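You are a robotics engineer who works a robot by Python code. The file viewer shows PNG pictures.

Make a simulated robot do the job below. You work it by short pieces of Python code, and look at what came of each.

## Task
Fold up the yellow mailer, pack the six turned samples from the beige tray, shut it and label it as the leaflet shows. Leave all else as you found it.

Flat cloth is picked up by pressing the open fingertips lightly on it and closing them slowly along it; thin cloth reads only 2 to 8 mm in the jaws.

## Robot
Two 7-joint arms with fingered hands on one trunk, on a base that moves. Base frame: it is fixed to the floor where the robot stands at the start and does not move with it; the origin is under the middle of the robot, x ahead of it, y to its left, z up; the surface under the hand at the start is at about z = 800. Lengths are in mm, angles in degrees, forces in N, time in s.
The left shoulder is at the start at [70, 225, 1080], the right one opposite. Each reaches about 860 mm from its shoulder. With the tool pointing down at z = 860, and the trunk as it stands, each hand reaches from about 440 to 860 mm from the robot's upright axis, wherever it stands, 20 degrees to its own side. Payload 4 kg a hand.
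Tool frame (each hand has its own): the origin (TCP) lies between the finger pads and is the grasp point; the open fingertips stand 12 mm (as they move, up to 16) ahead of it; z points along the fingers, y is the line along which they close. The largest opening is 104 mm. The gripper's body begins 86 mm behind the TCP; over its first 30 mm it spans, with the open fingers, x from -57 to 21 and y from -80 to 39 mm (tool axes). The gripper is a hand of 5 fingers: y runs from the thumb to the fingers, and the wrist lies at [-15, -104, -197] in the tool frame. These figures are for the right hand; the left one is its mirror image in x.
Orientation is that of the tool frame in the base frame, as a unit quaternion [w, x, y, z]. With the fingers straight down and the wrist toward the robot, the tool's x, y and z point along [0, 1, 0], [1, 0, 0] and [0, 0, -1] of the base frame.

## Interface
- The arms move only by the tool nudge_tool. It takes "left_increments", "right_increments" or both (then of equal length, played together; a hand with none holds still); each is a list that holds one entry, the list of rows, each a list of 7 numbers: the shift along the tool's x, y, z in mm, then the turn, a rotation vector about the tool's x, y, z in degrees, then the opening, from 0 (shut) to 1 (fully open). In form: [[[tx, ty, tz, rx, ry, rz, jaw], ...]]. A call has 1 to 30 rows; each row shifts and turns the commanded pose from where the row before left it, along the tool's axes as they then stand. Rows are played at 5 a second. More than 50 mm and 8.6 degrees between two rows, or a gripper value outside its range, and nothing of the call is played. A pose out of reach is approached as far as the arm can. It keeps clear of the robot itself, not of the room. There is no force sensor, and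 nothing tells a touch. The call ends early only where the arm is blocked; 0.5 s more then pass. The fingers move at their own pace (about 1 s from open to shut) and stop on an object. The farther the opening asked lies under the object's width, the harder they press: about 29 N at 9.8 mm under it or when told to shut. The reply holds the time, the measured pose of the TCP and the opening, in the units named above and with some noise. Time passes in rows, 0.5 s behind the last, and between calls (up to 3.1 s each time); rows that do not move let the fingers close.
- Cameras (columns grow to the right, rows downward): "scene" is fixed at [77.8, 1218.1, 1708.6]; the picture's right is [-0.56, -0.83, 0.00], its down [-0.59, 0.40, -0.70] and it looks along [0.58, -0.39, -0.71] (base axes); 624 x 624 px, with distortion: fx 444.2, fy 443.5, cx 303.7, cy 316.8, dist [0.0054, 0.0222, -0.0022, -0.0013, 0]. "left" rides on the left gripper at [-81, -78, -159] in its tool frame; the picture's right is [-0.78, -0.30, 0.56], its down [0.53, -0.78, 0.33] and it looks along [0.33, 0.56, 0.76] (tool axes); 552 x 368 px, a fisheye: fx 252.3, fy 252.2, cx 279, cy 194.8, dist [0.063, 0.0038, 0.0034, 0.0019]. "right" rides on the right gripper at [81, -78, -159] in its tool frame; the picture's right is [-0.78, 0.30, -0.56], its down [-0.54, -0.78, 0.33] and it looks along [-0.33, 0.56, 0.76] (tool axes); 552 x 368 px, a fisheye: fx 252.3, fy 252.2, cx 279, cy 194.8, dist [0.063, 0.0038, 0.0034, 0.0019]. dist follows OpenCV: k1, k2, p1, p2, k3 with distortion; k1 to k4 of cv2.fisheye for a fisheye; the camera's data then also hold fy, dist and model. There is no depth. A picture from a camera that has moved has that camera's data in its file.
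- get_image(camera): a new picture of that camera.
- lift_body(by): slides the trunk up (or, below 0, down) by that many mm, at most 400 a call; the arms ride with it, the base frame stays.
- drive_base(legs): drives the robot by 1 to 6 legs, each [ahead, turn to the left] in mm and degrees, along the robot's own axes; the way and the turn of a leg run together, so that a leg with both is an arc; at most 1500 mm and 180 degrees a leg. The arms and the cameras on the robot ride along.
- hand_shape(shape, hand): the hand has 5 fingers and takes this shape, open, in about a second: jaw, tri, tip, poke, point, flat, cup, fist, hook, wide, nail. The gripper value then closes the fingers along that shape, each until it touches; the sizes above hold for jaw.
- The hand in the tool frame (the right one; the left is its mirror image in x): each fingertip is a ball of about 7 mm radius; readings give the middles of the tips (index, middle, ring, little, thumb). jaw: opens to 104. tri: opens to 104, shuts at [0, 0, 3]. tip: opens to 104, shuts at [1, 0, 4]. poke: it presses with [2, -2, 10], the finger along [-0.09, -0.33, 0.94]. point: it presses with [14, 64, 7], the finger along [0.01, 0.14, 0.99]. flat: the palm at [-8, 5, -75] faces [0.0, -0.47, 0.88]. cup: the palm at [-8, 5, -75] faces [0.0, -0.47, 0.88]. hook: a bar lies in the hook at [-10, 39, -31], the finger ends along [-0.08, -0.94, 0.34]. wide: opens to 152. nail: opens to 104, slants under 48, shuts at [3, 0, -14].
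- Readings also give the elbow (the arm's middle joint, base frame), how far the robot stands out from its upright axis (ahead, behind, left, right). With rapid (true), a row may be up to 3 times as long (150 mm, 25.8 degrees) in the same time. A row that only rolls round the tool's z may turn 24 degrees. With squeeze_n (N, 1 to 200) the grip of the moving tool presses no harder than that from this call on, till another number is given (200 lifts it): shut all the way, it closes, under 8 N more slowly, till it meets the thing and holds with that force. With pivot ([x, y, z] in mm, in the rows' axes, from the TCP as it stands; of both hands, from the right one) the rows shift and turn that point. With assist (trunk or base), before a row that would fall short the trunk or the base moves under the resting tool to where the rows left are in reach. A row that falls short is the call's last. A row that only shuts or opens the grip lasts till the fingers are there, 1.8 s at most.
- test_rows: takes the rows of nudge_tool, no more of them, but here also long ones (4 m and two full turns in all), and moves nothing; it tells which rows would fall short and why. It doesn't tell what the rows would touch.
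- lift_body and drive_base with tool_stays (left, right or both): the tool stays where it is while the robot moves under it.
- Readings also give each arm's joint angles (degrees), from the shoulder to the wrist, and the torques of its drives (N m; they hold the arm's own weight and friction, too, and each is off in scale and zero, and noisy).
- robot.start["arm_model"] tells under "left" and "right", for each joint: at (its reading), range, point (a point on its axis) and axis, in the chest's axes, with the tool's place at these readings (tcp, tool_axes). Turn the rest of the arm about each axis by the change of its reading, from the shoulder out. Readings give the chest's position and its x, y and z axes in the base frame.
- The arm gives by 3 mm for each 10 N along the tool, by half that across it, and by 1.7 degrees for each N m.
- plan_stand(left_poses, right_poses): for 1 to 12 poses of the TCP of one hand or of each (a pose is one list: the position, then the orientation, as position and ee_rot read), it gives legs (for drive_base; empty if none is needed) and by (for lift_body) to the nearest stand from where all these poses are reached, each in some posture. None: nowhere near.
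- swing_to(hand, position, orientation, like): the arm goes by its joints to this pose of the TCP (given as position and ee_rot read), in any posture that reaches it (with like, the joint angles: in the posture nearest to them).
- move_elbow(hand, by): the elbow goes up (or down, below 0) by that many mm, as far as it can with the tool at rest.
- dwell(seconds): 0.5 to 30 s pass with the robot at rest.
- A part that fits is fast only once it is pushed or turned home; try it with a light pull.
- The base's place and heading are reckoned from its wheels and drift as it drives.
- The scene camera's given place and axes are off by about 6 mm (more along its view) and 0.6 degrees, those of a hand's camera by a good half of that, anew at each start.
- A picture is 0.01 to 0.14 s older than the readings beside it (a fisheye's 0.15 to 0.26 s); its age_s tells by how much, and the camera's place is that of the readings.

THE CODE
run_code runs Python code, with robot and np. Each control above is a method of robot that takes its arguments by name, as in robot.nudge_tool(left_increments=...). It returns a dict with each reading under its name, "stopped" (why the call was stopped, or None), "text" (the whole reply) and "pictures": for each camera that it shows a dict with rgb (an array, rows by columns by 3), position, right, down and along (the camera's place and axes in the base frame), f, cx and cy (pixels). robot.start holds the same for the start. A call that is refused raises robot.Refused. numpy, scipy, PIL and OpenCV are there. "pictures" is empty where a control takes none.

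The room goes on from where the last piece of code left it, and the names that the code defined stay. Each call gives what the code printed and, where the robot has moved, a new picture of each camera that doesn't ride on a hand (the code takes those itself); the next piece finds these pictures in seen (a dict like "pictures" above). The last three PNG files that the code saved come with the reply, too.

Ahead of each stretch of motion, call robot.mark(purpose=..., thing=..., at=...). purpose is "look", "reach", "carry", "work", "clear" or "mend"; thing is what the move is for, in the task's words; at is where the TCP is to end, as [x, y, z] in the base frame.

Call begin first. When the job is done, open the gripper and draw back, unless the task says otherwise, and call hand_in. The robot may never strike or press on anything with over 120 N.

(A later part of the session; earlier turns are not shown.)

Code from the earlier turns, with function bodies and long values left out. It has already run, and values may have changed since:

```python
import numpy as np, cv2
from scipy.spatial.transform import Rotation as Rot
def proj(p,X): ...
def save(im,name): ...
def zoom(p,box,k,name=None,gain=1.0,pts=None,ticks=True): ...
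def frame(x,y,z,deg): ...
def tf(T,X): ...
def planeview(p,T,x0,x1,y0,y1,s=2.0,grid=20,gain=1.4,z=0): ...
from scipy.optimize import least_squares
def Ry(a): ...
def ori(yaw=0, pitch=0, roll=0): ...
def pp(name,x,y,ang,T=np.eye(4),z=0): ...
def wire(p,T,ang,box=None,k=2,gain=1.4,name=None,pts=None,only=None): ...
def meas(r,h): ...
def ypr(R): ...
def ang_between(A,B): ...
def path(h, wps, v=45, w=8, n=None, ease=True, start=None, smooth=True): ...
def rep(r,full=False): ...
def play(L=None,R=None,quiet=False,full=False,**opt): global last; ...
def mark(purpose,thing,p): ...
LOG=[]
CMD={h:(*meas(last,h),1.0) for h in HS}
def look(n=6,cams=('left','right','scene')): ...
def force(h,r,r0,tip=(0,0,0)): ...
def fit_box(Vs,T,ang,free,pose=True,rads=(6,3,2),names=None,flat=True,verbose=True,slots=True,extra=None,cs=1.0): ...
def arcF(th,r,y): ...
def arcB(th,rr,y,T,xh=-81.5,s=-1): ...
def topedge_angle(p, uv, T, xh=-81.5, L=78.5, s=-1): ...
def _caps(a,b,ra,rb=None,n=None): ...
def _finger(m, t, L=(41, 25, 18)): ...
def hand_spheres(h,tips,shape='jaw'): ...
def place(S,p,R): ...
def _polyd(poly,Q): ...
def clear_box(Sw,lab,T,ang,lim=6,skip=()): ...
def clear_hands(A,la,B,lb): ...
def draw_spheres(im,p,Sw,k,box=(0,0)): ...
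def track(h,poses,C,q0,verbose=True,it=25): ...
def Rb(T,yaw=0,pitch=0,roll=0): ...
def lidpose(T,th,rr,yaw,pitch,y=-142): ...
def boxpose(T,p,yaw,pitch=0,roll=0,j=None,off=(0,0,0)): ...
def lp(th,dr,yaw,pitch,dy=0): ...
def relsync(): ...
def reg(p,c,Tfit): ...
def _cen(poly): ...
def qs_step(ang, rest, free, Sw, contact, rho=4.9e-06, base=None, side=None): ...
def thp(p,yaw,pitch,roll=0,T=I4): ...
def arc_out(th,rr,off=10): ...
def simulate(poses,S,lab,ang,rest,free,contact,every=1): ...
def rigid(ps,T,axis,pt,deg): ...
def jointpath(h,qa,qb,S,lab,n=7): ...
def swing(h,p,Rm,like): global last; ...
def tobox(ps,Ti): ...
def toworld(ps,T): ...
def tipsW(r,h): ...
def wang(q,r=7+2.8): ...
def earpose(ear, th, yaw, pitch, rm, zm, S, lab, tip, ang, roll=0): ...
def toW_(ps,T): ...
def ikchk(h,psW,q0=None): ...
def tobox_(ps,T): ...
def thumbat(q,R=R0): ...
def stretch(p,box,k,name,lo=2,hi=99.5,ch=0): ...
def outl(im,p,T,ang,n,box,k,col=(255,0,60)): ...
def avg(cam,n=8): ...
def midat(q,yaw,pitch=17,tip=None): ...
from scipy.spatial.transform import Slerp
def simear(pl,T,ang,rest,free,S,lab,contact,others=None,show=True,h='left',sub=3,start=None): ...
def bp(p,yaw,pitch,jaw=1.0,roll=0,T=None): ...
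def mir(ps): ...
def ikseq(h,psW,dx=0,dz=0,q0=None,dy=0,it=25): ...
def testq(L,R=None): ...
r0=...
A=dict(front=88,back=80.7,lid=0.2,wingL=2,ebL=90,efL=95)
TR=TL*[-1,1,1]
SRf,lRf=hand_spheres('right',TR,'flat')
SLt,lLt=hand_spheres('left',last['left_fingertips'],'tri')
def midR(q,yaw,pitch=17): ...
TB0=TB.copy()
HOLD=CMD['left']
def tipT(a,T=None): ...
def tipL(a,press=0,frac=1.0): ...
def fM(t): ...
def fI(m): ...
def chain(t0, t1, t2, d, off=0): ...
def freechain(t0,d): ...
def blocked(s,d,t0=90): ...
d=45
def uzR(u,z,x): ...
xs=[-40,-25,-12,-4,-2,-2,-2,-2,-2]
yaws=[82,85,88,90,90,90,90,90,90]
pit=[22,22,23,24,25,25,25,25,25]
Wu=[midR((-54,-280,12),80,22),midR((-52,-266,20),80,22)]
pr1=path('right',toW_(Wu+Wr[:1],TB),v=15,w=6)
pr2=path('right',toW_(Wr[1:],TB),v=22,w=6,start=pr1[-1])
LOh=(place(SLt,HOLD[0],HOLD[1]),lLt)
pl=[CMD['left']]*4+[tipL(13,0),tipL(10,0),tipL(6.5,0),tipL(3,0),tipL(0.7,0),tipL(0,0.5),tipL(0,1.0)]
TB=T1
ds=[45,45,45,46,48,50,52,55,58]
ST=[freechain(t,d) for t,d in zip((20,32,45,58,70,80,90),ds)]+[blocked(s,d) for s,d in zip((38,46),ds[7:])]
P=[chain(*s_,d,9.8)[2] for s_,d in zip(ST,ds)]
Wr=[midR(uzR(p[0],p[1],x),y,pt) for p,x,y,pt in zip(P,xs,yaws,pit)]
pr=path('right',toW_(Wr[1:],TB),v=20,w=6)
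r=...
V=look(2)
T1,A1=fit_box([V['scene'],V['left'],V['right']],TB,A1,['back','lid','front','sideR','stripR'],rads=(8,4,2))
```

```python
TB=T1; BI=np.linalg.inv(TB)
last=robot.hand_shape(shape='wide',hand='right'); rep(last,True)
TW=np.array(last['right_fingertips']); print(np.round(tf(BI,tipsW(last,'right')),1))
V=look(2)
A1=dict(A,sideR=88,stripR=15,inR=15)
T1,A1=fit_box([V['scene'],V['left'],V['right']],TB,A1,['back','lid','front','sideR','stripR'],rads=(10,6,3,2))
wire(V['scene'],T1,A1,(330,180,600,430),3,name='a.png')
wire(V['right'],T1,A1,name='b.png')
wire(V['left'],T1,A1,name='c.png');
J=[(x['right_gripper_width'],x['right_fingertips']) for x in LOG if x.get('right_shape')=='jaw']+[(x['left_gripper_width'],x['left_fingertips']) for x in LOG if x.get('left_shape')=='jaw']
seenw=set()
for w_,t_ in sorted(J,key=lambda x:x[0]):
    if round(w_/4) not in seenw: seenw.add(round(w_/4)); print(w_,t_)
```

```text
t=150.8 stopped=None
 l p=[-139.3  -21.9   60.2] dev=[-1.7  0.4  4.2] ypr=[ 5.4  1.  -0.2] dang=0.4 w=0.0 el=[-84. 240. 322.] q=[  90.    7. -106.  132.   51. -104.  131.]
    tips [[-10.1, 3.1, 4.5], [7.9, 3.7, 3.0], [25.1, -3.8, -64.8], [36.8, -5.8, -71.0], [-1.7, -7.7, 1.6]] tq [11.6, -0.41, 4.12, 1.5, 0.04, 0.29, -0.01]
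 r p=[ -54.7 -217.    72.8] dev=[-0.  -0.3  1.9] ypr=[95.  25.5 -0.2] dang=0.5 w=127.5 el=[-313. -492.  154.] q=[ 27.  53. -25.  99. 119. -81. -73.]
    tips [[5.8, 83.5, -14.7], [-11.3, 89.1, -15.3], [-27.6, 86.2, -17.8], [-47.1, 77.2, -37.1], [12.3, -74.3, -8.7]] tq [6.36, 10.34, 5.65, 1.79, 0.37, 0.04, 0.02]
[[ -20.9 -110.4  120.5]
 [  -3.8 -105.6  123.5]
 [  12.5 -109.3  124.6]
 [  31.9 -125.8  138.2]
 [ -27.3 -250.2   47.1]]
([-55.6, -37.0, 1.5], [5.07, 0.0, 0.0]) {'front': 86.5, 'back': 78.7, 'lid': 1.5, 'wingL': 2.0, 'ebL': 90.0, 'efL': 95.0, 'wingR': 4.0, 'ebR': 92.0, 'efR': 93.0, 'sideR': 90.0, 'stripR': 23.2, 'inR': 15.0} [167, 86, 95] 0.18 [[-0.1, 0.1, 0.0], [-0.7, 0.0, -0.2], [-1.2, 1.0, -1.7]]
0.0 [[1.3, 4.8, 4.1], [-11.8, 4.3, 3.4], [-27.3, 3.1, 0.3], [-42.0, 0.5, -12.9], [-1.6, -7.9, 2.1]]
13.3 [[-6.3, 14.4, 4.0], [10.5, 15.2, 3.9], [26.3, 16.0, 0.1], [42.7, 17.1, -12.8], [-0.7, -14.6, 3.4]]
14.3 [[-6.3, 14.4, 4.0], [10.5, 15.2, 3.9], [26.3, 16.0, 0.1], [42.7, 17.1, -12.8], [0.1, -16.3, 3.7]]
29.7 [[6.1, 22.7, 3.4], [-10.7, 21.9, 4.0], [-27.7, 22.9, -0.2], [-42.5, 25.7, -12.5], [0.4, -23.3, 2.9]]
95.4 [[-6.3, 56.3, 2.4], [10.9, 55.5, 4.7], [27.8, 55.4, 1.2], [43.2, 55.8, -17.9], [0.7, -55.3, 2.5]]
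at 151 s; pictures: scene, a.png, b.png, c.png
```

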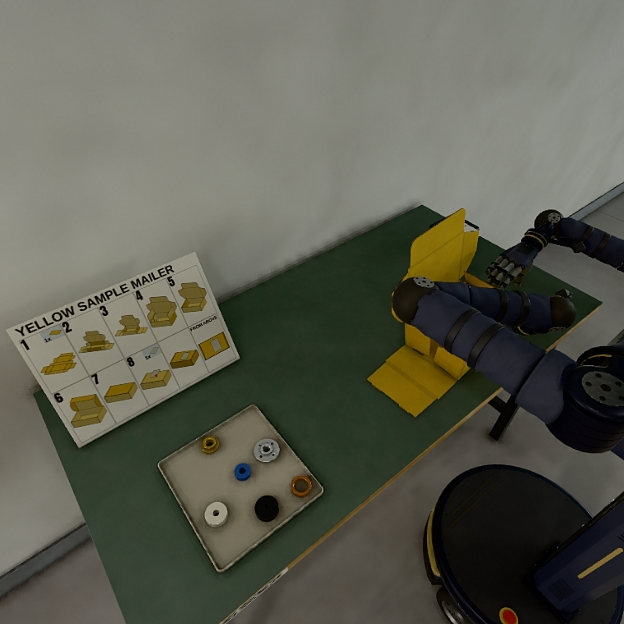

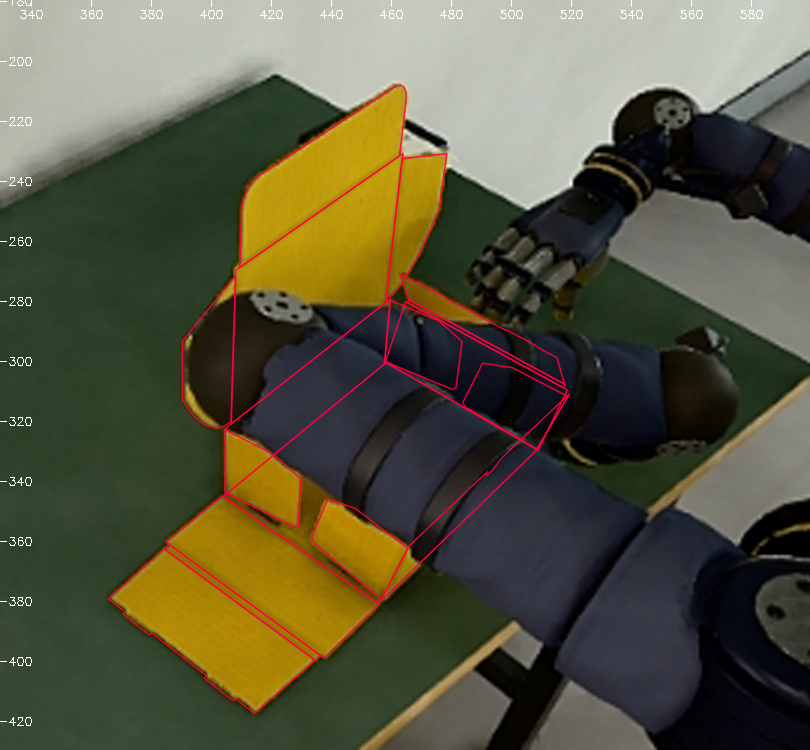

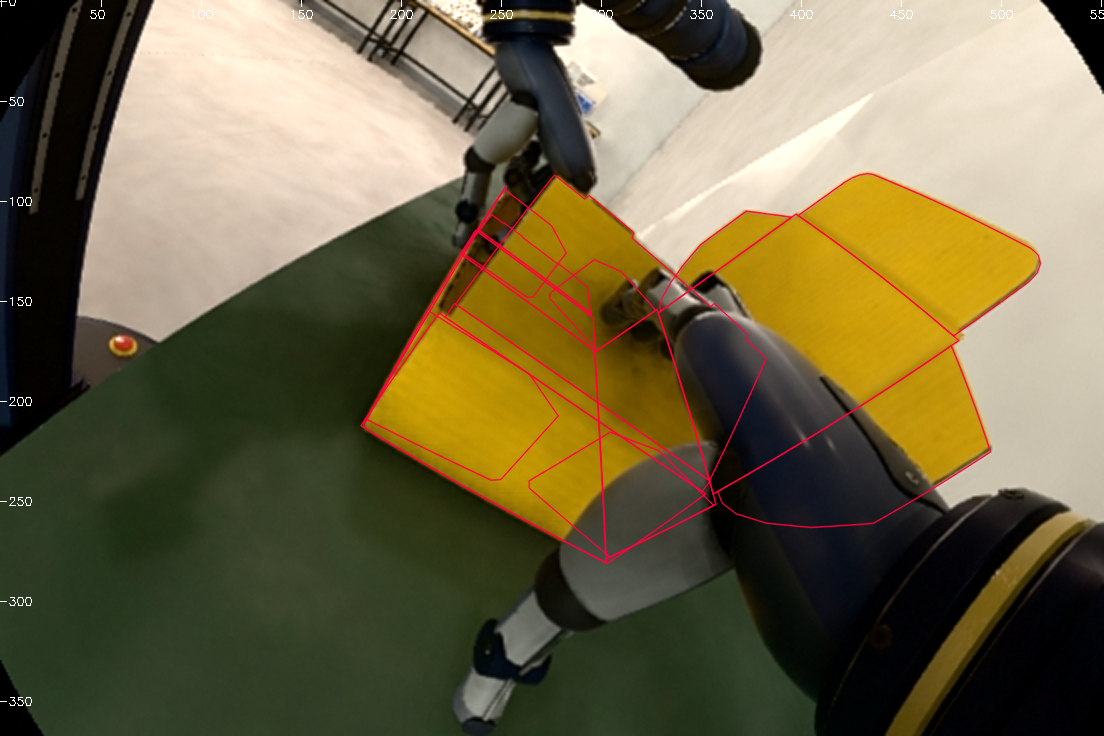

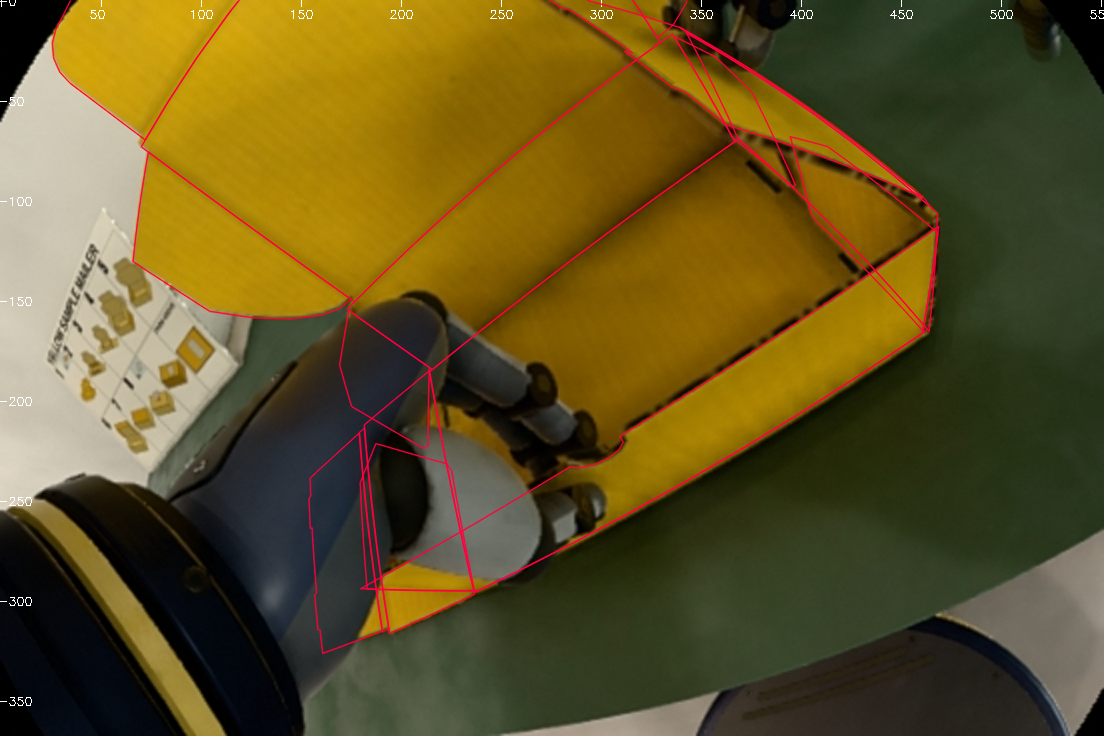

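```python
TB=T1; BI=np.linalg.inv(TB); A.update(front=86.7,back=78.8,lid=1.4)
def tipsw(w,h='right'):
    y=w/2+7.5; z=3.5-max(w-85,0)**2*17.5/67**2
    T_=np.array([[6,y,z],[-11,y,z+.3],[-27.5,y+.7,z-3.5],[-42.5,y+1.5-max(w-60,0)*0.07,z-16.5-max(w-40,0)*0.05],[0,-y,z-.7]])
    return T_*([-1,1,1] if h=='left' else 1)
def rollpose(h,phi,d,w=None,pitch=None,zt=None,gap=0,x=-10,t0=90,wmax=152):
    s=-1 if h=='right' else 1
    st_=blocked(phi-t0,d,t0); f=chain(*st_,d,9.8)[2]
    if w is None:
        th=np.array([-9.8-gap,zt]); v=f-th; w=np.hypot(*v)-15; pitch=np.degrees(np.arctan2(v[1],v[0]))
    R=ori(-s*90,pitch,0); tp=tipsw(w,h); q=np.array([x,s*(129.5-f[0]),f[1]])-R@(tp[1]*[0,1,1])
    return (q,R,min(w/wmax,1.0)),st_,w,pitch
SPEC=[dict(phi=133,d=48,w=146,pitch=26),dict(phi=141,d=48,w=130,pitch=27),dict(phi=151,d=48,w=108,pitch=28),dict(phi=162,d=48,w=86,pitch=29),dict(phi=174,d=48,w=68,pitch=29),
      dict(phi=186,d=48,zt=50,gap=1.5),dict(phi=199,d=49,zt=47,gap=1),dict(phi=212,d=50,zt=43,gap=0.5),dict(phi=224,d=52,zt=39),dict(phi=234,d=54,zt=35),dict(phi=241,d=55,zt=32)]
LO=(place(SLt,*meas(last,'left')),lLt); RP=[]
for sp in SPEC:
    ps,st_,w_,pt=rollpose('right',**sp); RP.append(ps); S_,l_=hand_spheres('right',tipsw(w_)); a=dict(A,sideR=st_[0],stripR=st_[1],inR=st_[2]); ww=toW_([ps],TB)[0]
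    th=ps[0]+ps[1]@tipsw(w_)[4]
    print(sp['phi'],np.round(ps[0]),round(w_),round(pt),np.round(st_),'thumb',np.round([th[1]+129.5,th[2]]),clear_box(place(S_,ps[0],ps[1]),l_,np.eye(4),a,lim=6),clear_hands(place(S_,ww[0],ww[1]),l_,*LO))
pr=toW_(RP,TB); print(np.round(tobox_(CMD['right'],TB)[0]))
print([ (round(np.linalg.norm(b[0]-a[0])),round(ang_between(a[1],b[1]),1)) for a,b in zip([CMD['right']]+pr[:-1],pr)])
print(*ikseq('right',pr)); testq(None,pr)
```

```text
133 [ -10. -169.   82.] 146 26 [90. 24. 19.] thumb [-117.   57.] {'ring-inR': 4, 'middle-inR': 0, 'index-inR': 1} (103, 'index', 'index')
141 [ -10. -158.   86.] 130 27 [90. 31. 20.] thumb [-95.  57.] {'ring-inR': 4, 'middle-inR': 0, 'index-inR': 1} (98, 'index', 'index')
151 [ -10. -143.   89.] 108 28 [90. 38. 23.] thumb [-68.  59.] {'ring-inR': 4, 'middle-inR': 0, 'index-inR': 1} (92, 'index', 'index')
162 [ -10. -128.   87.] 86 29 [90. 43. 29.] thumb [-41.  60.] {'ring-inR': 4, 'middle-inR': 0, 'index-inR': 1} (88, 'index', 'index')
174 [ -10. -116.   81.] 68 29 [90. 49. 35.] thumb [-21.  58.] {'ring-inR': 4, 'middle-inR': 0, 'index-inR': 1} (85, 'index', 'index')
186 [ -10. -110.   72.] 61 30 [90. 55. 41.] thumb [-12.  51.] {'thumb-sideR': 2, 'ring-inR': 4, 'middle-inR': 0, 'index-inR': 1} (85, 'index', 'index')
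199 [ -10. -109.   65.] 57 23 [90. 61. 48.] thumb [-11.  48.] {'thumb-sideR': 2, 'ring-inR': 4, 'middle-inR': 0, 'index-inR': 1} (83, 'index', 'index')
212 [ -10. -109.   57.] 52 17 [90. 66. 56.] thumb [-11.  44.] {'thumb-sideR': 1, 'ring-inR': 3, 'middle-inR': 0, 'index-inR': 0} (84, 'index', 'index')
224 [ -10. -110.   49.] 47 12 [90. 72. 62.] thumb [-10.  40.] {'thumb-sideR': 1, 'ring-inR': 3, 'middle-inR': 0, 'index-inR': 0} (83, 'index', 'index')
234 [ -10. -112.   42.] 42 7 [90. 76. 68.] thumb [-10.  36.] {'thumb-sideR': 0, 'thenar-sideR': 3, 'thenar-stripR': 3, 'ring-inR': 3, 'middle-inR': 0, 'index-inR': 0} (85, 'index', 'index')
241 [ -10. -114.   38.] 37 5 [90. 78. 73.] thumb [-10.  33.] {'thumb-sideR': 0, 'thenar-sideR': 0, 'thumb-stripR': 5, 'thenar-stripR': 2, 'ring-inR': 2, 'middle-inR': 0, 'index-inR': 0} (87, 'index', 'index')
[ -15. -179.   69.]
[(17, np.float64(1.0)), (12, np.float64(1.0)), (15, np.float64(1.0)), (15, np.float64(1.0)), (14, np.float64(0.0)), (11, np.float64(0.5)), (7, np.float64(6.5)), (8, np.float64(5.7)), (8, np.float64(5.6)), (7, np.float64(4.4)), (5, np.float64(2.4))]
[ 93  67  96  35  46  34 102] 0.0 [ 46  51 -51 109  98 -72 -52] [-257. -477.  182.]
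OK
at 151 s; pictures: scene
```

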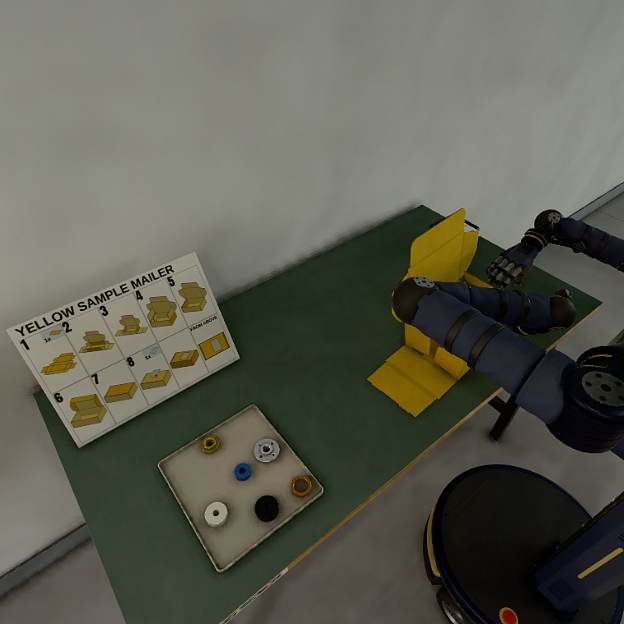

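```python
p,R=meas(last,'left')
# plane view in the left tool's y-z plane
Tt=np.eye(4); Tt[:3,:3]=np.c_[-R[:,2],-R[:,1],np.cross(-R[:,2],-R[:,1])]; Tt[:3,3]=p
im=planeview(V['right'],Tt,-20,150,-70,90,s=5,grid=20,gain=1.6)
for s_ in SLt:
    if abs(s_[0])<16: cv2.circle(im,(int((90+s_[1])*5),int((150+s_[2])*5)),int(s_[3]*5),(255,0,0),1)
save(im,'a.png')
```

```text
at 151 s; pictures: a.png
```

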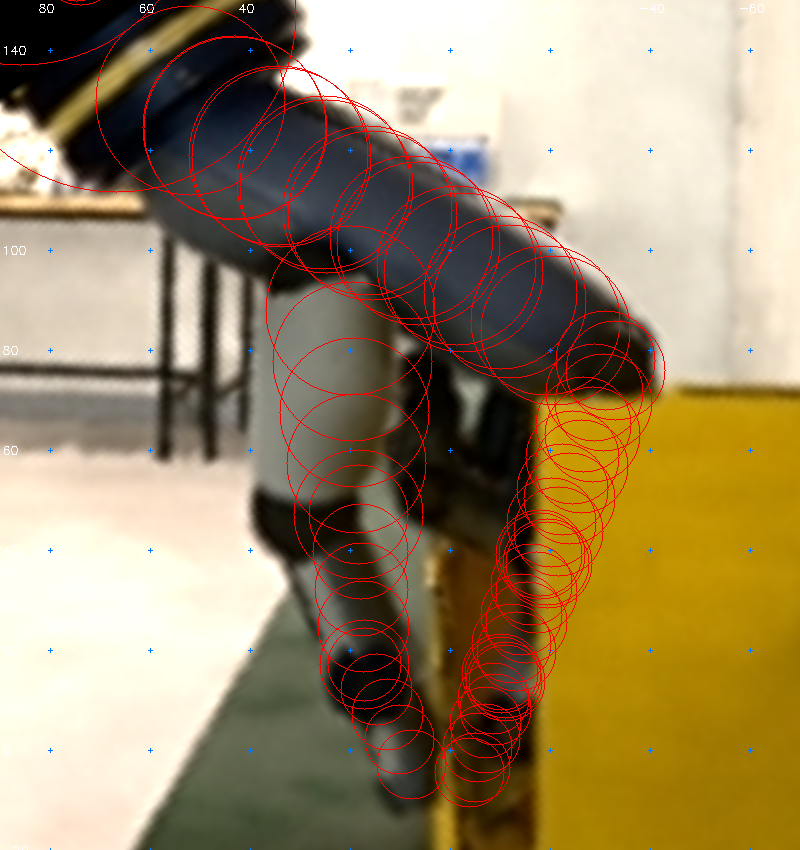

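```python
SPEC[8]=dict(phi=224,d=52,zt=37); SPEC[9]=dict(phi=234,d=54,zt=32); SPEC[10]=dict(phi=241,d=55,zt=28)
RP=[rollpose('right',**sp)[0] for sp in SPEC]; pr=toW_(RP,TB)
pr=[((CMD['right'][0]+pr[0][0])/2,pr[0][1],1.0)]+pr
print([round(p[2]*152) for p in pr])
if testq(None,pr):
    mark('work','yellow mailer: right inner wall',tf(TB,[-10,-126,24]))
    r=play(None,pr,full=True)
print(np.round(tf(BI,tipsW(last,'right')),1))
V=look(2)
A1=dict(A,sideR=90,stripR=78,inR=73)
T1,A1=fit_box([V['scene'],V['left'],V['right']],TB,A1,['back','lid','front','sideR'],rads=(4,3,2))
zoom(V['left'],(250,0,552,220),4,'a.png',1.6)
wire(V['right'],T1,A1,name='b.png')
wire(V['left'],T1,A1,(250,0,552,220),4,name='c.png'); print(force('left',r,r0,np.zeros(3)))
```

```text
[152, 146, 130, 108, 86, 68, 61, 57, 52, 47, 42, 38]
OK
t=154.0 stopped=None
 l p=[-140.   -21.9   61. ] dev=[-2.4  0.5  5. ] ypr=[ 5.4  1.3 -0.4] dang=0.6 w=0.0 el=[-78. 243. 318.] q=[  89.    7. -106.  132.   50. -104.  131.]
    tips [[-10.5, 4.3, 3.5], [8.9, 4.7, 2.9], [25.1, -3.8, -64.8], [36.8, -5.8, -71.0], [-1.7, -7.7, 1.6]] tq [11.85, -0.12, 4.06, 2.39, 0.56, 0.13, -0.04]
 r p=[ -56.3 -145.3   55.2] dev=[-0.9  6.1 17.7] ypr=[95.2 12.4 -0.9] dang=3.2 w=55.5 el=[-274. -468.  149.] q=[ 36.  47. -38. 108. 100. -76. -56.]
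    tips [[6.0, 38.8, 4.3], [-11.0, 41.0, 2.7], [-28.0, 36.8, -0.3], [-42.8, 32.1, -12.4], [-0.5, -29.5, 3.4]] tq [-1.38, 14.75, -3.21, -3.35, -3.71, -2.61, -0.21]
[[ -16.5  -69.    57.7]
 [   0.5  -67.2   60. ]
 [  17.5  -71.9   62.3]
 [  32.1  -79.    73.4]
 [  -9.6 -135.9   44.1]]
([-56.3, -36.8, 1.5], [5.41, 0.0, 0.0]) {'front': 86.4, 'back': 80.0, 'lid': 1.2, 'wingL': 2.0, 'ebL': 90.0, 'efL': 95.0, 'wingR': 4.0, 'ebR': 92.0, 'efR': 93.0, 'sideR': 90.0, 'stripR': 78.0, 'inR': 73.0} [151, 51, 74] 0.16 [[0.0, -0.0, 0.0], [-0.1, -0.3, -0.3], [-0.3, -0.7, 0.8]]
[ 2.  -1.2  9.7]
at 154 s; pictures: scene, a.png, b.png, c.png
```

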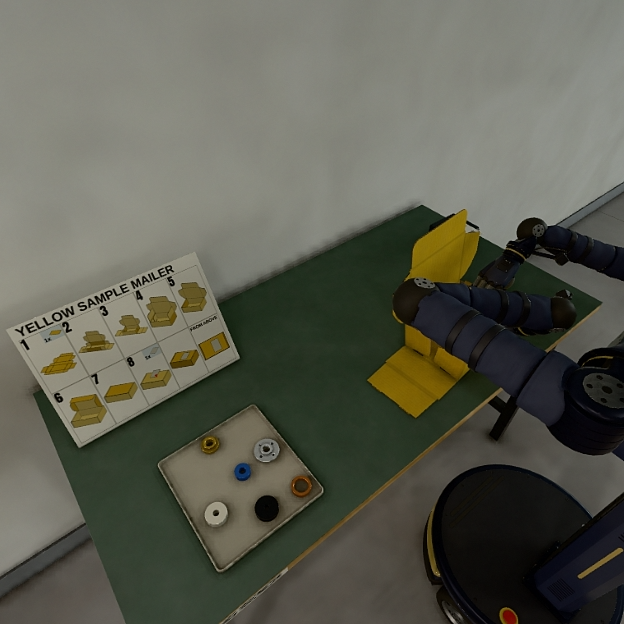

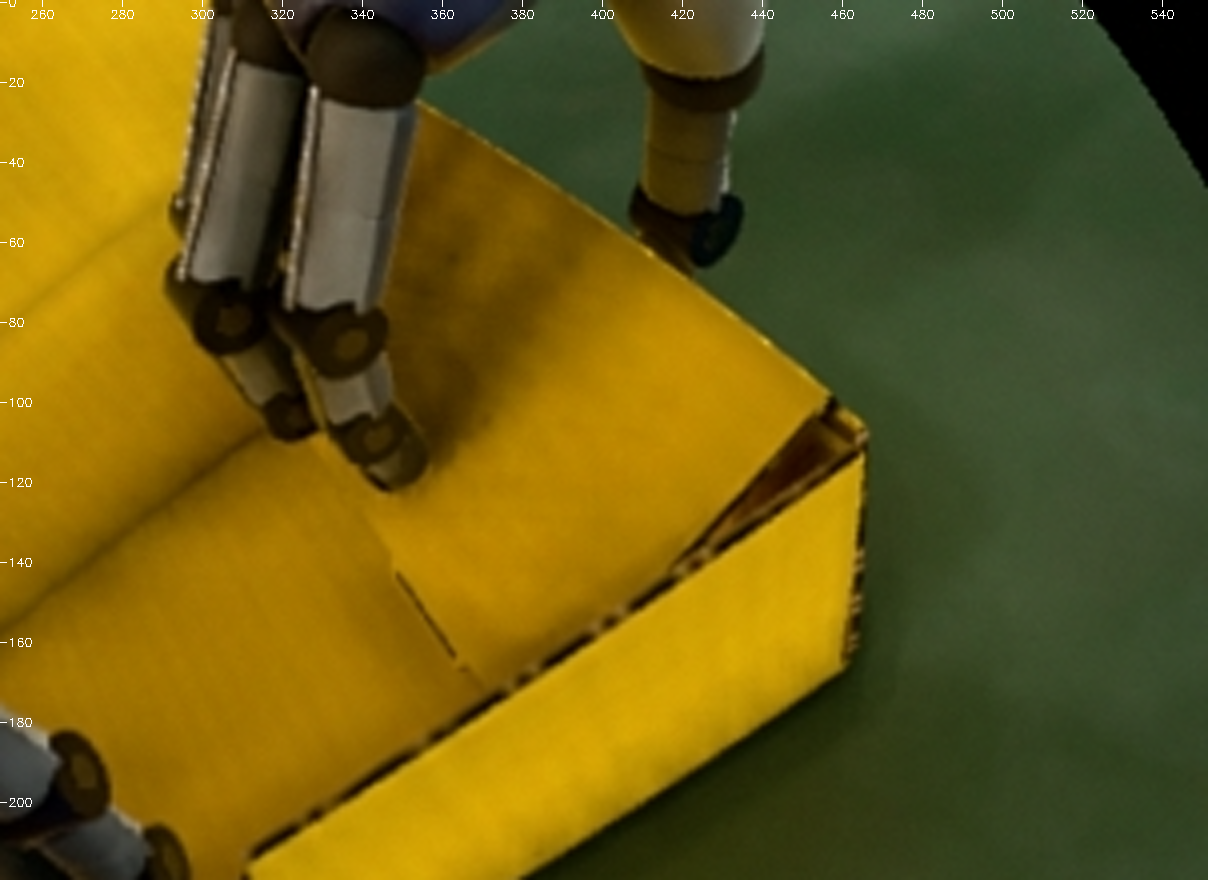

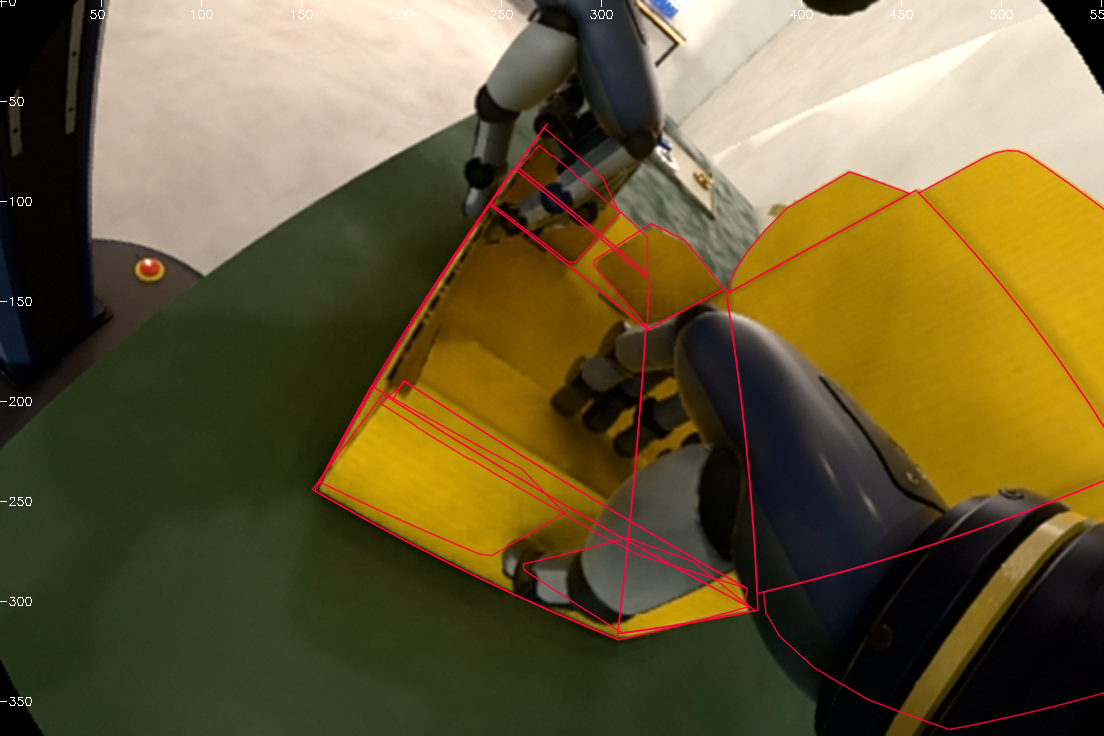

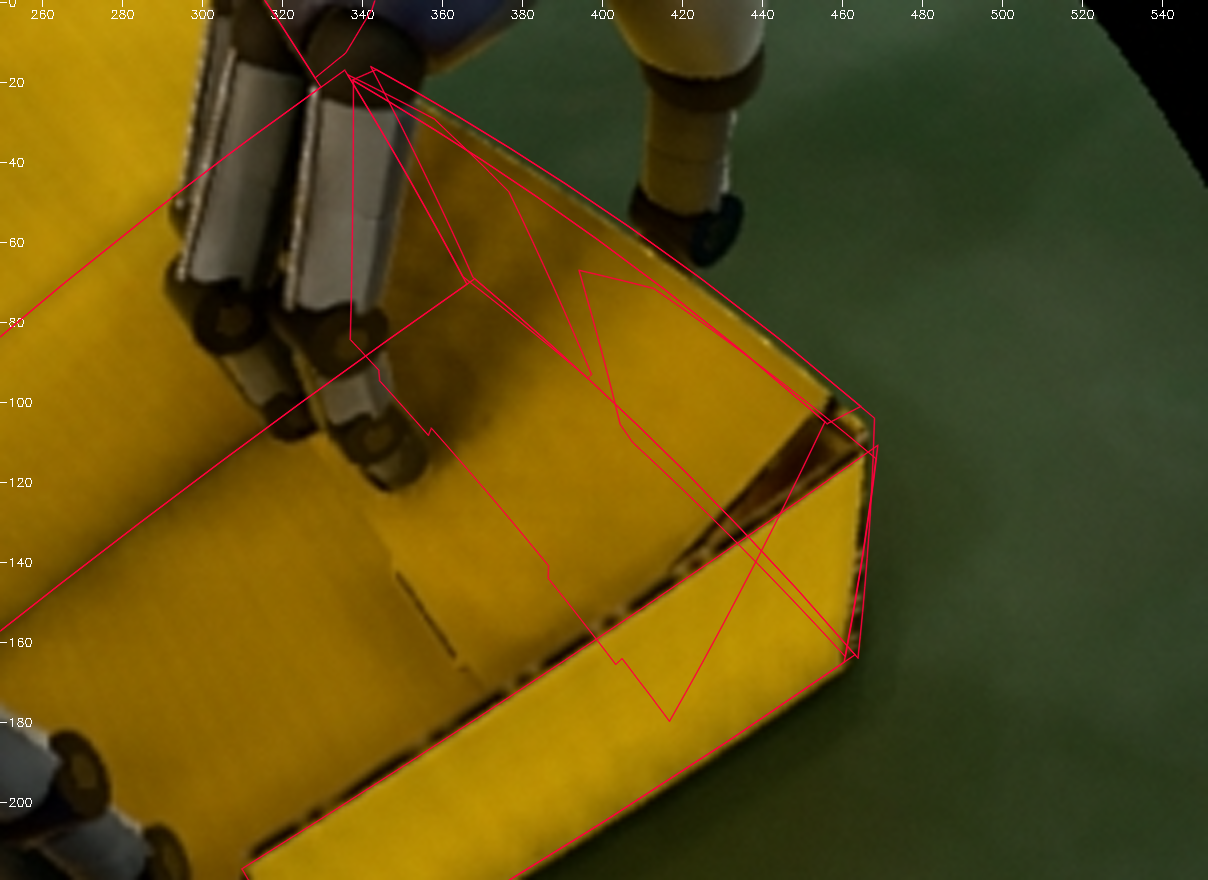

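```python
print(force('right',r,LOG[-2],np.array([0,38.,3])))
def lookavg(n=6):
    V=look(n); return V
V=look(6)
zoom(V['left'],(420,80,480,150),14,'a.png',1.9)
zoom(V['right'],(150,140,260,260),8,'b.png',1.2)
zoom(V['scene'],(440,245,520,300),12,'c.png',1.7);
```

```text
[-0.8  2.5 27.9]
at 154 s; pictures: a.png, b.png, c.png
```

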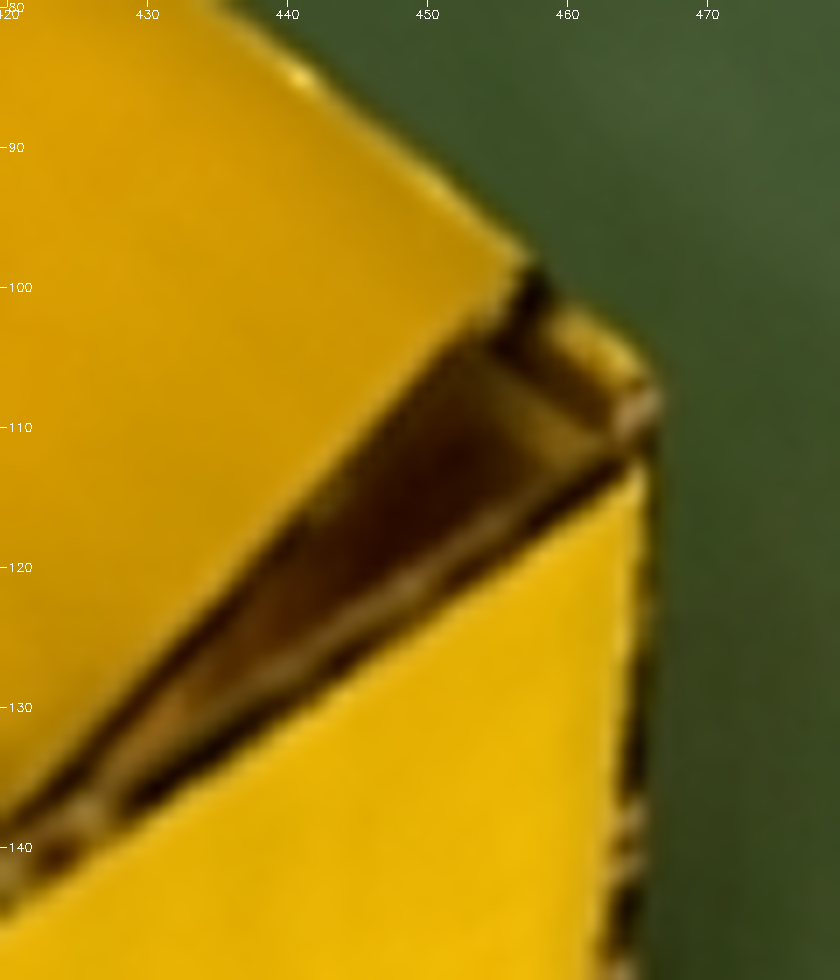

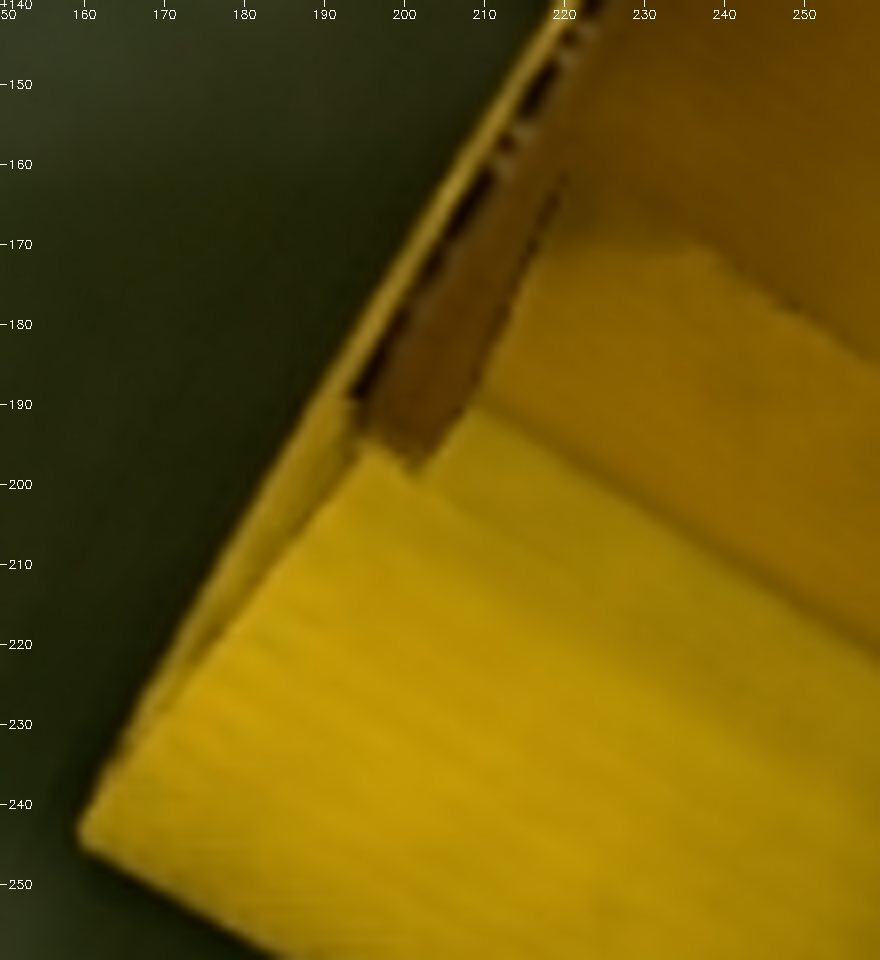

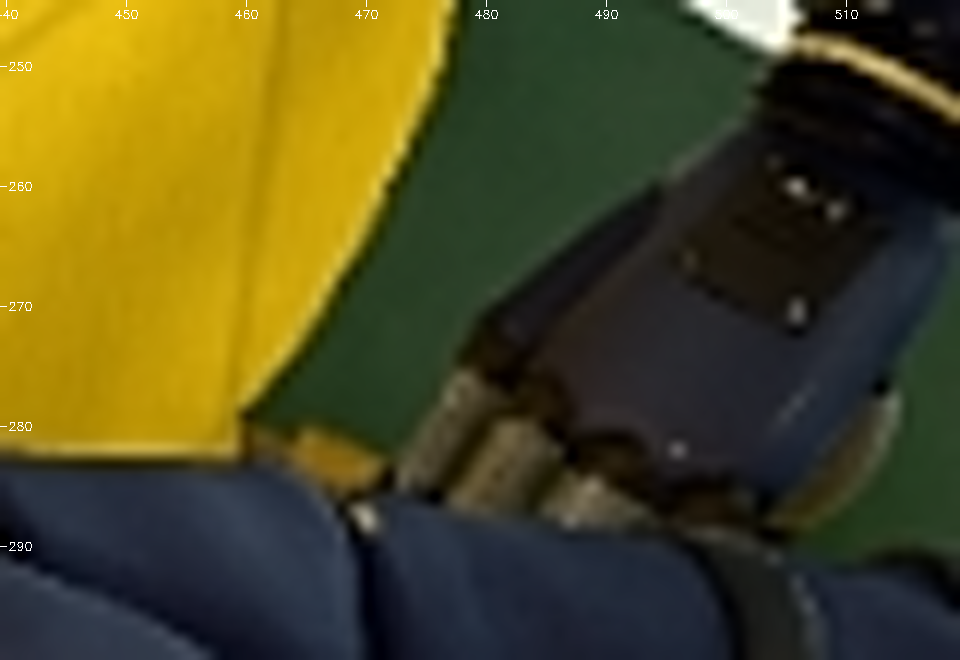

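```python
def cor(a,T):
    return dict(b0=pp('sideR',-82.5,-129.5,a,T),s1=pp('sideR',-82.5,-208,a,T,z=-2),h1=pp('stripR',-79.5,-208,a,T,z=-2),h2=pp('stripR',-79.5,-215,a,T,z=-2),tab=pp('inR',-29,-294,a,T,z=-2),tab2=pp('inR',-57,-294,a,T,z=-2))
obs=[('right','b0',(159,243.5)),('right','s1',(196,194.5)),('right','h1',(202,198.5)),('right','h2',(208.5,190)),('left','s1',(466,107)),('left','h2',(457,98)),('left','tab',(348,143)),('left','tab2',(362,165))]
def f(v):
    a=dict(A,sideR=v[0],stripR=v[1],inR=v[2]); c=cor(a,T1)
    return np.r_[np.concatenate([proj(V[k],c[n])[0]+(v[3:5] if k=='right' else v[5:7])-uv for k,n,uv in obs]),v[3:]*0.3]
s=least_squares(f,[92,40,75,0,0,0,0]); print(np.round(s.x,1),np.round(s.fun,1))
A1=dict(A,sideR=s.x[0],stripR=s.x[1],inR=s.x[2],back=80,front=86.4)
wire(V['left'],T1,A1,(300,0,490,200),5,name='a.png',only=['sideR','stripR','inR','front','efR','ebR'])
wire(V['right'],T1,A1,(150,130,400,330),4,name='b.png',only=['sideR','stripR','inR','front','efR','ebR']);
H1,H2,_=chain(*s.x[:3],50); print(H1,H2)
for n in ('efR','ebR'):
    sx=1 if n=='ebR' else -1
    print(n,[np.round(pp(n,sx*x,-y,A1)+[0,129.5,0],1) for x,y in [(156.5,126.5),(154,179),(141.5,204),(84.5,200)]])
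```

```text
[ 92.5  16.6 102.5   4.4   0.7  -1.3   0.8] [ 0.9  1.2  0.3  0.8 -0.7 -0.9 -0.9 -1.2 -1.1 -1.1  1.5 -0.8 -1.4 -0.1
  1.1  1.9  1.3  0.2 -0.4  0.2]
[ 3.4424317  78.42448383] [ 5.73019651 85.04008147]
efR [array([-86.2,   3. ,  74.9]), array([-33.7,   5.7,  75.6]), array([-8. ,  7.1, 64.7]), array([-8.4,  6.8,  7.6])]
ebR [array([94.5,  3. , 73.9]), array([42.4,  4.8, 80.5]), array([15.6,  5.7, 72.5]), array([ 9.7,  5.6, 15.7])]
at 154 s; pictures: a.png, b.png
```

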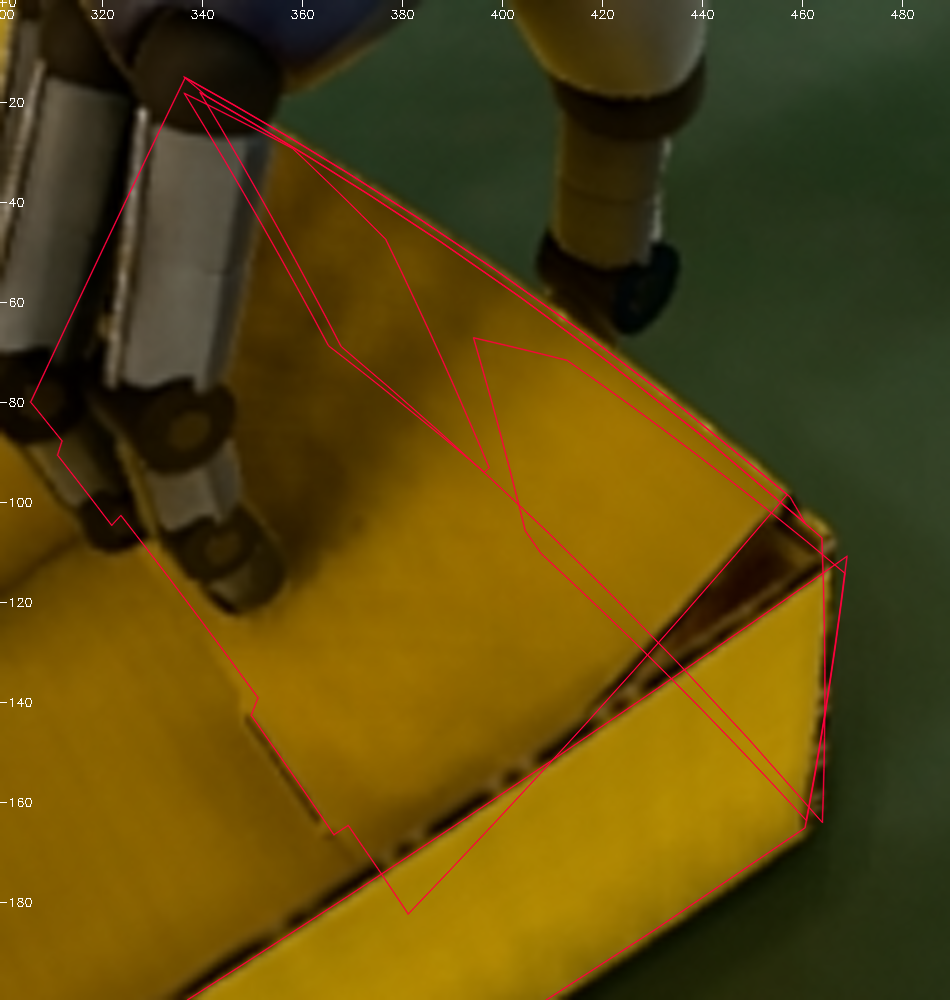

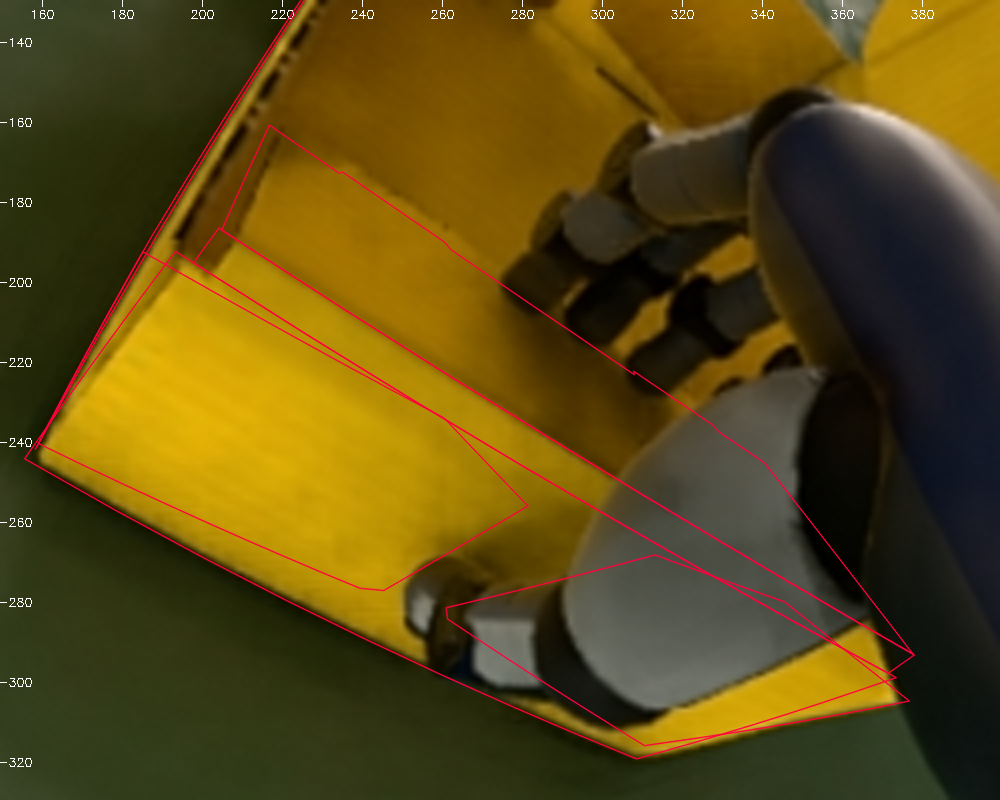

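```python
TB=frame(-55.9,-36.9,1.5,5.15); BI=np.linalg.inv(TB); A.update(front=86.4,back=79.5,lid=1.3,sideR=92.5,stripR=17,inR=102)
def tipstri(w,h='left'):
    y=w/2+7.5; T_=np.array([[9,y,3],[-9.5,y,3],[-25,-6,-58],[-38,-7,-62],[0,-y,2.7]]); return T_*([-1,1,1] if h=='left' else 1)
def earpinch(back,jaw,up=0,r=58,hh=48,tilt=8,pitch=8):
    a=dict(A,back=back); c=pp('ebL',81.5+hh,126.5+r,a,z=-1.0)
    R=Ry(-(tilt+(back-A['back'])))@ori(-90,pitch,0)
    return (c-R@np.array([0,-1,3.])-R[:,2]*up,R,jaw)
ep=earpinch(A['back'],0.4); print(np.round(ep[0],1),ypr(ep[1]))
w=[bp((-82,22,66),0,1,0.42),bp((-80,22,104),-3,3,0.42),bp((-56,30,112),-22,4,0.42),bp((-22,58,114),-52,5,0.42)]+toW_([earpinch(A['back'],0.42,up=52),earpinch(A['back'],0.42,up=38)],TB)
pl=path('left',w,v=30,w=8,start=(CMD['left'][0]+[0,0,5],CMD['left'][1],0.42)); print(len(pl))
pd=path('left',toW_([ep],TB),v=16,start=pl[-1])
S_,l_=hand_spheres('left',tipstri(44),'tri'); Sr_,lr_=hand_spheres('right',last['right_fingertips']); RO=(place(Sr_,*meas(last,'right')),lr_)
for p in pl+pd+toW_([earpinch(88.5,0.4)],TB): print(np.round(tf(BI,p[0])),clear_box(place(S_,p[0],p[1]),l_,TB,A if p is not None else A,lim=12),clear_hands(place(S_,p[0],p[1]),l_,*RO))
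print(*ikseq('left',pl+pd)); testq(pl+pd)
```

```text
[ 32.8 126.9  60.8] [-90.   8.   8.]
15
[-82.  22.  70.] {} (72, 'index', 'index')
[-81.  22.  96.] {} (74, 'index', 'middle')
[-77.  23. 107.] {} (72, 'index', 'middle')
[-66.  26. 111.] {} (68, 'index', 'middle')
[-54.  31. 112.] {} (66, 'index', 'middle')
[-45.  36. 113.] {} (67, 'index', 'middle')
[-37.  43. 114.] {} (70, 'index', 'middle')
[-28.  52. 114.] {} (75, 'index', 'middle')
[-19.  62. 114.] {} (83, 'index', 'middle')
[ -8.  79. 114.] {} (97, 'index', 'middle')
[  3. 100. 114.] {} (117, 'index', 'middle')
[ 13. 119. 113.] {} (136, 'index', 'middle')
[ 22. 132. 112.] {} (150, 'index', 'middle')
[ 26. 134. 110.] {} (152, 'index', 'middle')
[ 28. 132.  98.] {} (150, 'middle', 'little')
[ 28. 132.  94.] {} (148, 'middle', 'little')
[ 29. 130.  85.] {} (146, 'middle', 'little')
[ 31. 129.  74.] {} (144, 'index', 'middle')
[ 32. 128.  65.] {} (142, 'index', 'middle')
[ 33. 127.  61.] {} (141, 'middle', 'middle')
[ 24. 127.  52.] {'ring-ebL': 11} (137, 'middle', 'middle')
[64 28 38  6 70 17 38] 0.0 [ 53  53 -61 117  87 -55 -35] [-237.  473.  208.]
OK
at 154 s; pictures: scene
```

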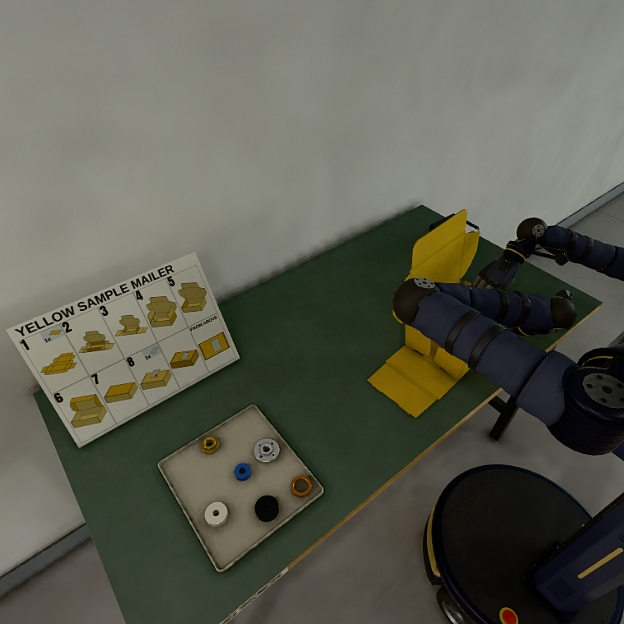

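```python
c=CMD['right']; mp,mR=meas(last,'right')
def blend(a,b,t): return (a[0]+(b[0]-a[0])*t,Slerp([0,1],Rot.from_matrix([a[1],b[1]]))(t).as_matrix(),a[2]+(b[2]-a[2])*t)
ease=blend(c,(mp,mR,c[2]),0.62); ease=(ease[0],ease[1],45/152)
pr=[blend(c,ease,0.5),ease]
c=CMD['left']; pl0=[(c[0]+[0,0,2.5],c[1],0.0),(c[0]+[0,0,5],c[1],0.2),(c[0]+[0,0,5.5],c[1],0.42)]
if testq(pl0+pl,pr):
    mark('mend','yellow mailer: back wall (hold it upright by its left ear)',toW_([ep],TB)[0][0])
    r=play(pl0+pl,pr,full=True)
print(force('right',r,LOG[-3],np.array([0,38.,3])))
V=look(2)
T1,A1=fit_box([V['scene'],V['left'],V['right']],TB,A,['back','lid','front'],rads=(4,3,2))
wire(V['scene'],T1,A1,(330,180,600,430),3,name='a.png')
wire(V['right'],T1,A1,name='b.png')
wire(V['left'],T1,A1,name='c.png');
```

```text
OK
t=159.6 stopped=None
 l p=[-40.4  97.9  99.9] dev=[-0.   0.6  0.3] ypr=[-84.6   8.2   7.7] dang=0.4 w=42.3 el=[-216.  486.  368.] q=[ 105.   56. -116.  120.  110.  -30.  -38.]
    tips [[-8.8, 27.5, 4.4], [8.5, 28.5, 3.9], [24.6, -7.3, -54.6], [35.9, -8.1, -61.1], [-0.1, -30.2, 3.1]] tq [13.0, -1.75, 6.83, 0.73, 0.28, 0.82, 0.1]
 r p=[ -56.3 -144.9   55.6] dev=[-0.3  2.7  7.1] ypr=[95.2 12.5 -0.9] dang=1.3 w=53.8 el=[-274. -466.  152.] q=[ 37.  48. -38. 108. 100. -76. -56.]
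    tips [[6.0, 37.3, 3.8], [-11.4, 39.3, 4.1], [-27.7, 35.1, -0.1], [-42.8, 32.1, -12.4], [-0.5, -29.5, 3.4]] tq [3.53, 11.38, 2.27, -0.32, -1.46, -1.15, -0.07]
[-0.8  1.8 12.5]
([-57.5, -37.0, 1.5], [5.41, 0.0, 0.0]) {'front': 86.3, 'back': 79.0, 'lid': 2.6, 'wingL': 2.0, 'ebL': 90.0, 'efL': 95.0, 'wingR': 4.0, 'ebR': 92.0, 'efR': 93.0, 'sideR': 92.5, 'stripR': 17.0, 'inR': 102.0} [130, 134, 65] 0.22 [[0.0, -0.0, 0.1], [0.8, -0.2, -1.5], [0.2, -0.1, 0.4]]
at 160 s; pictures: scene, a.png, b.png, c.png
```

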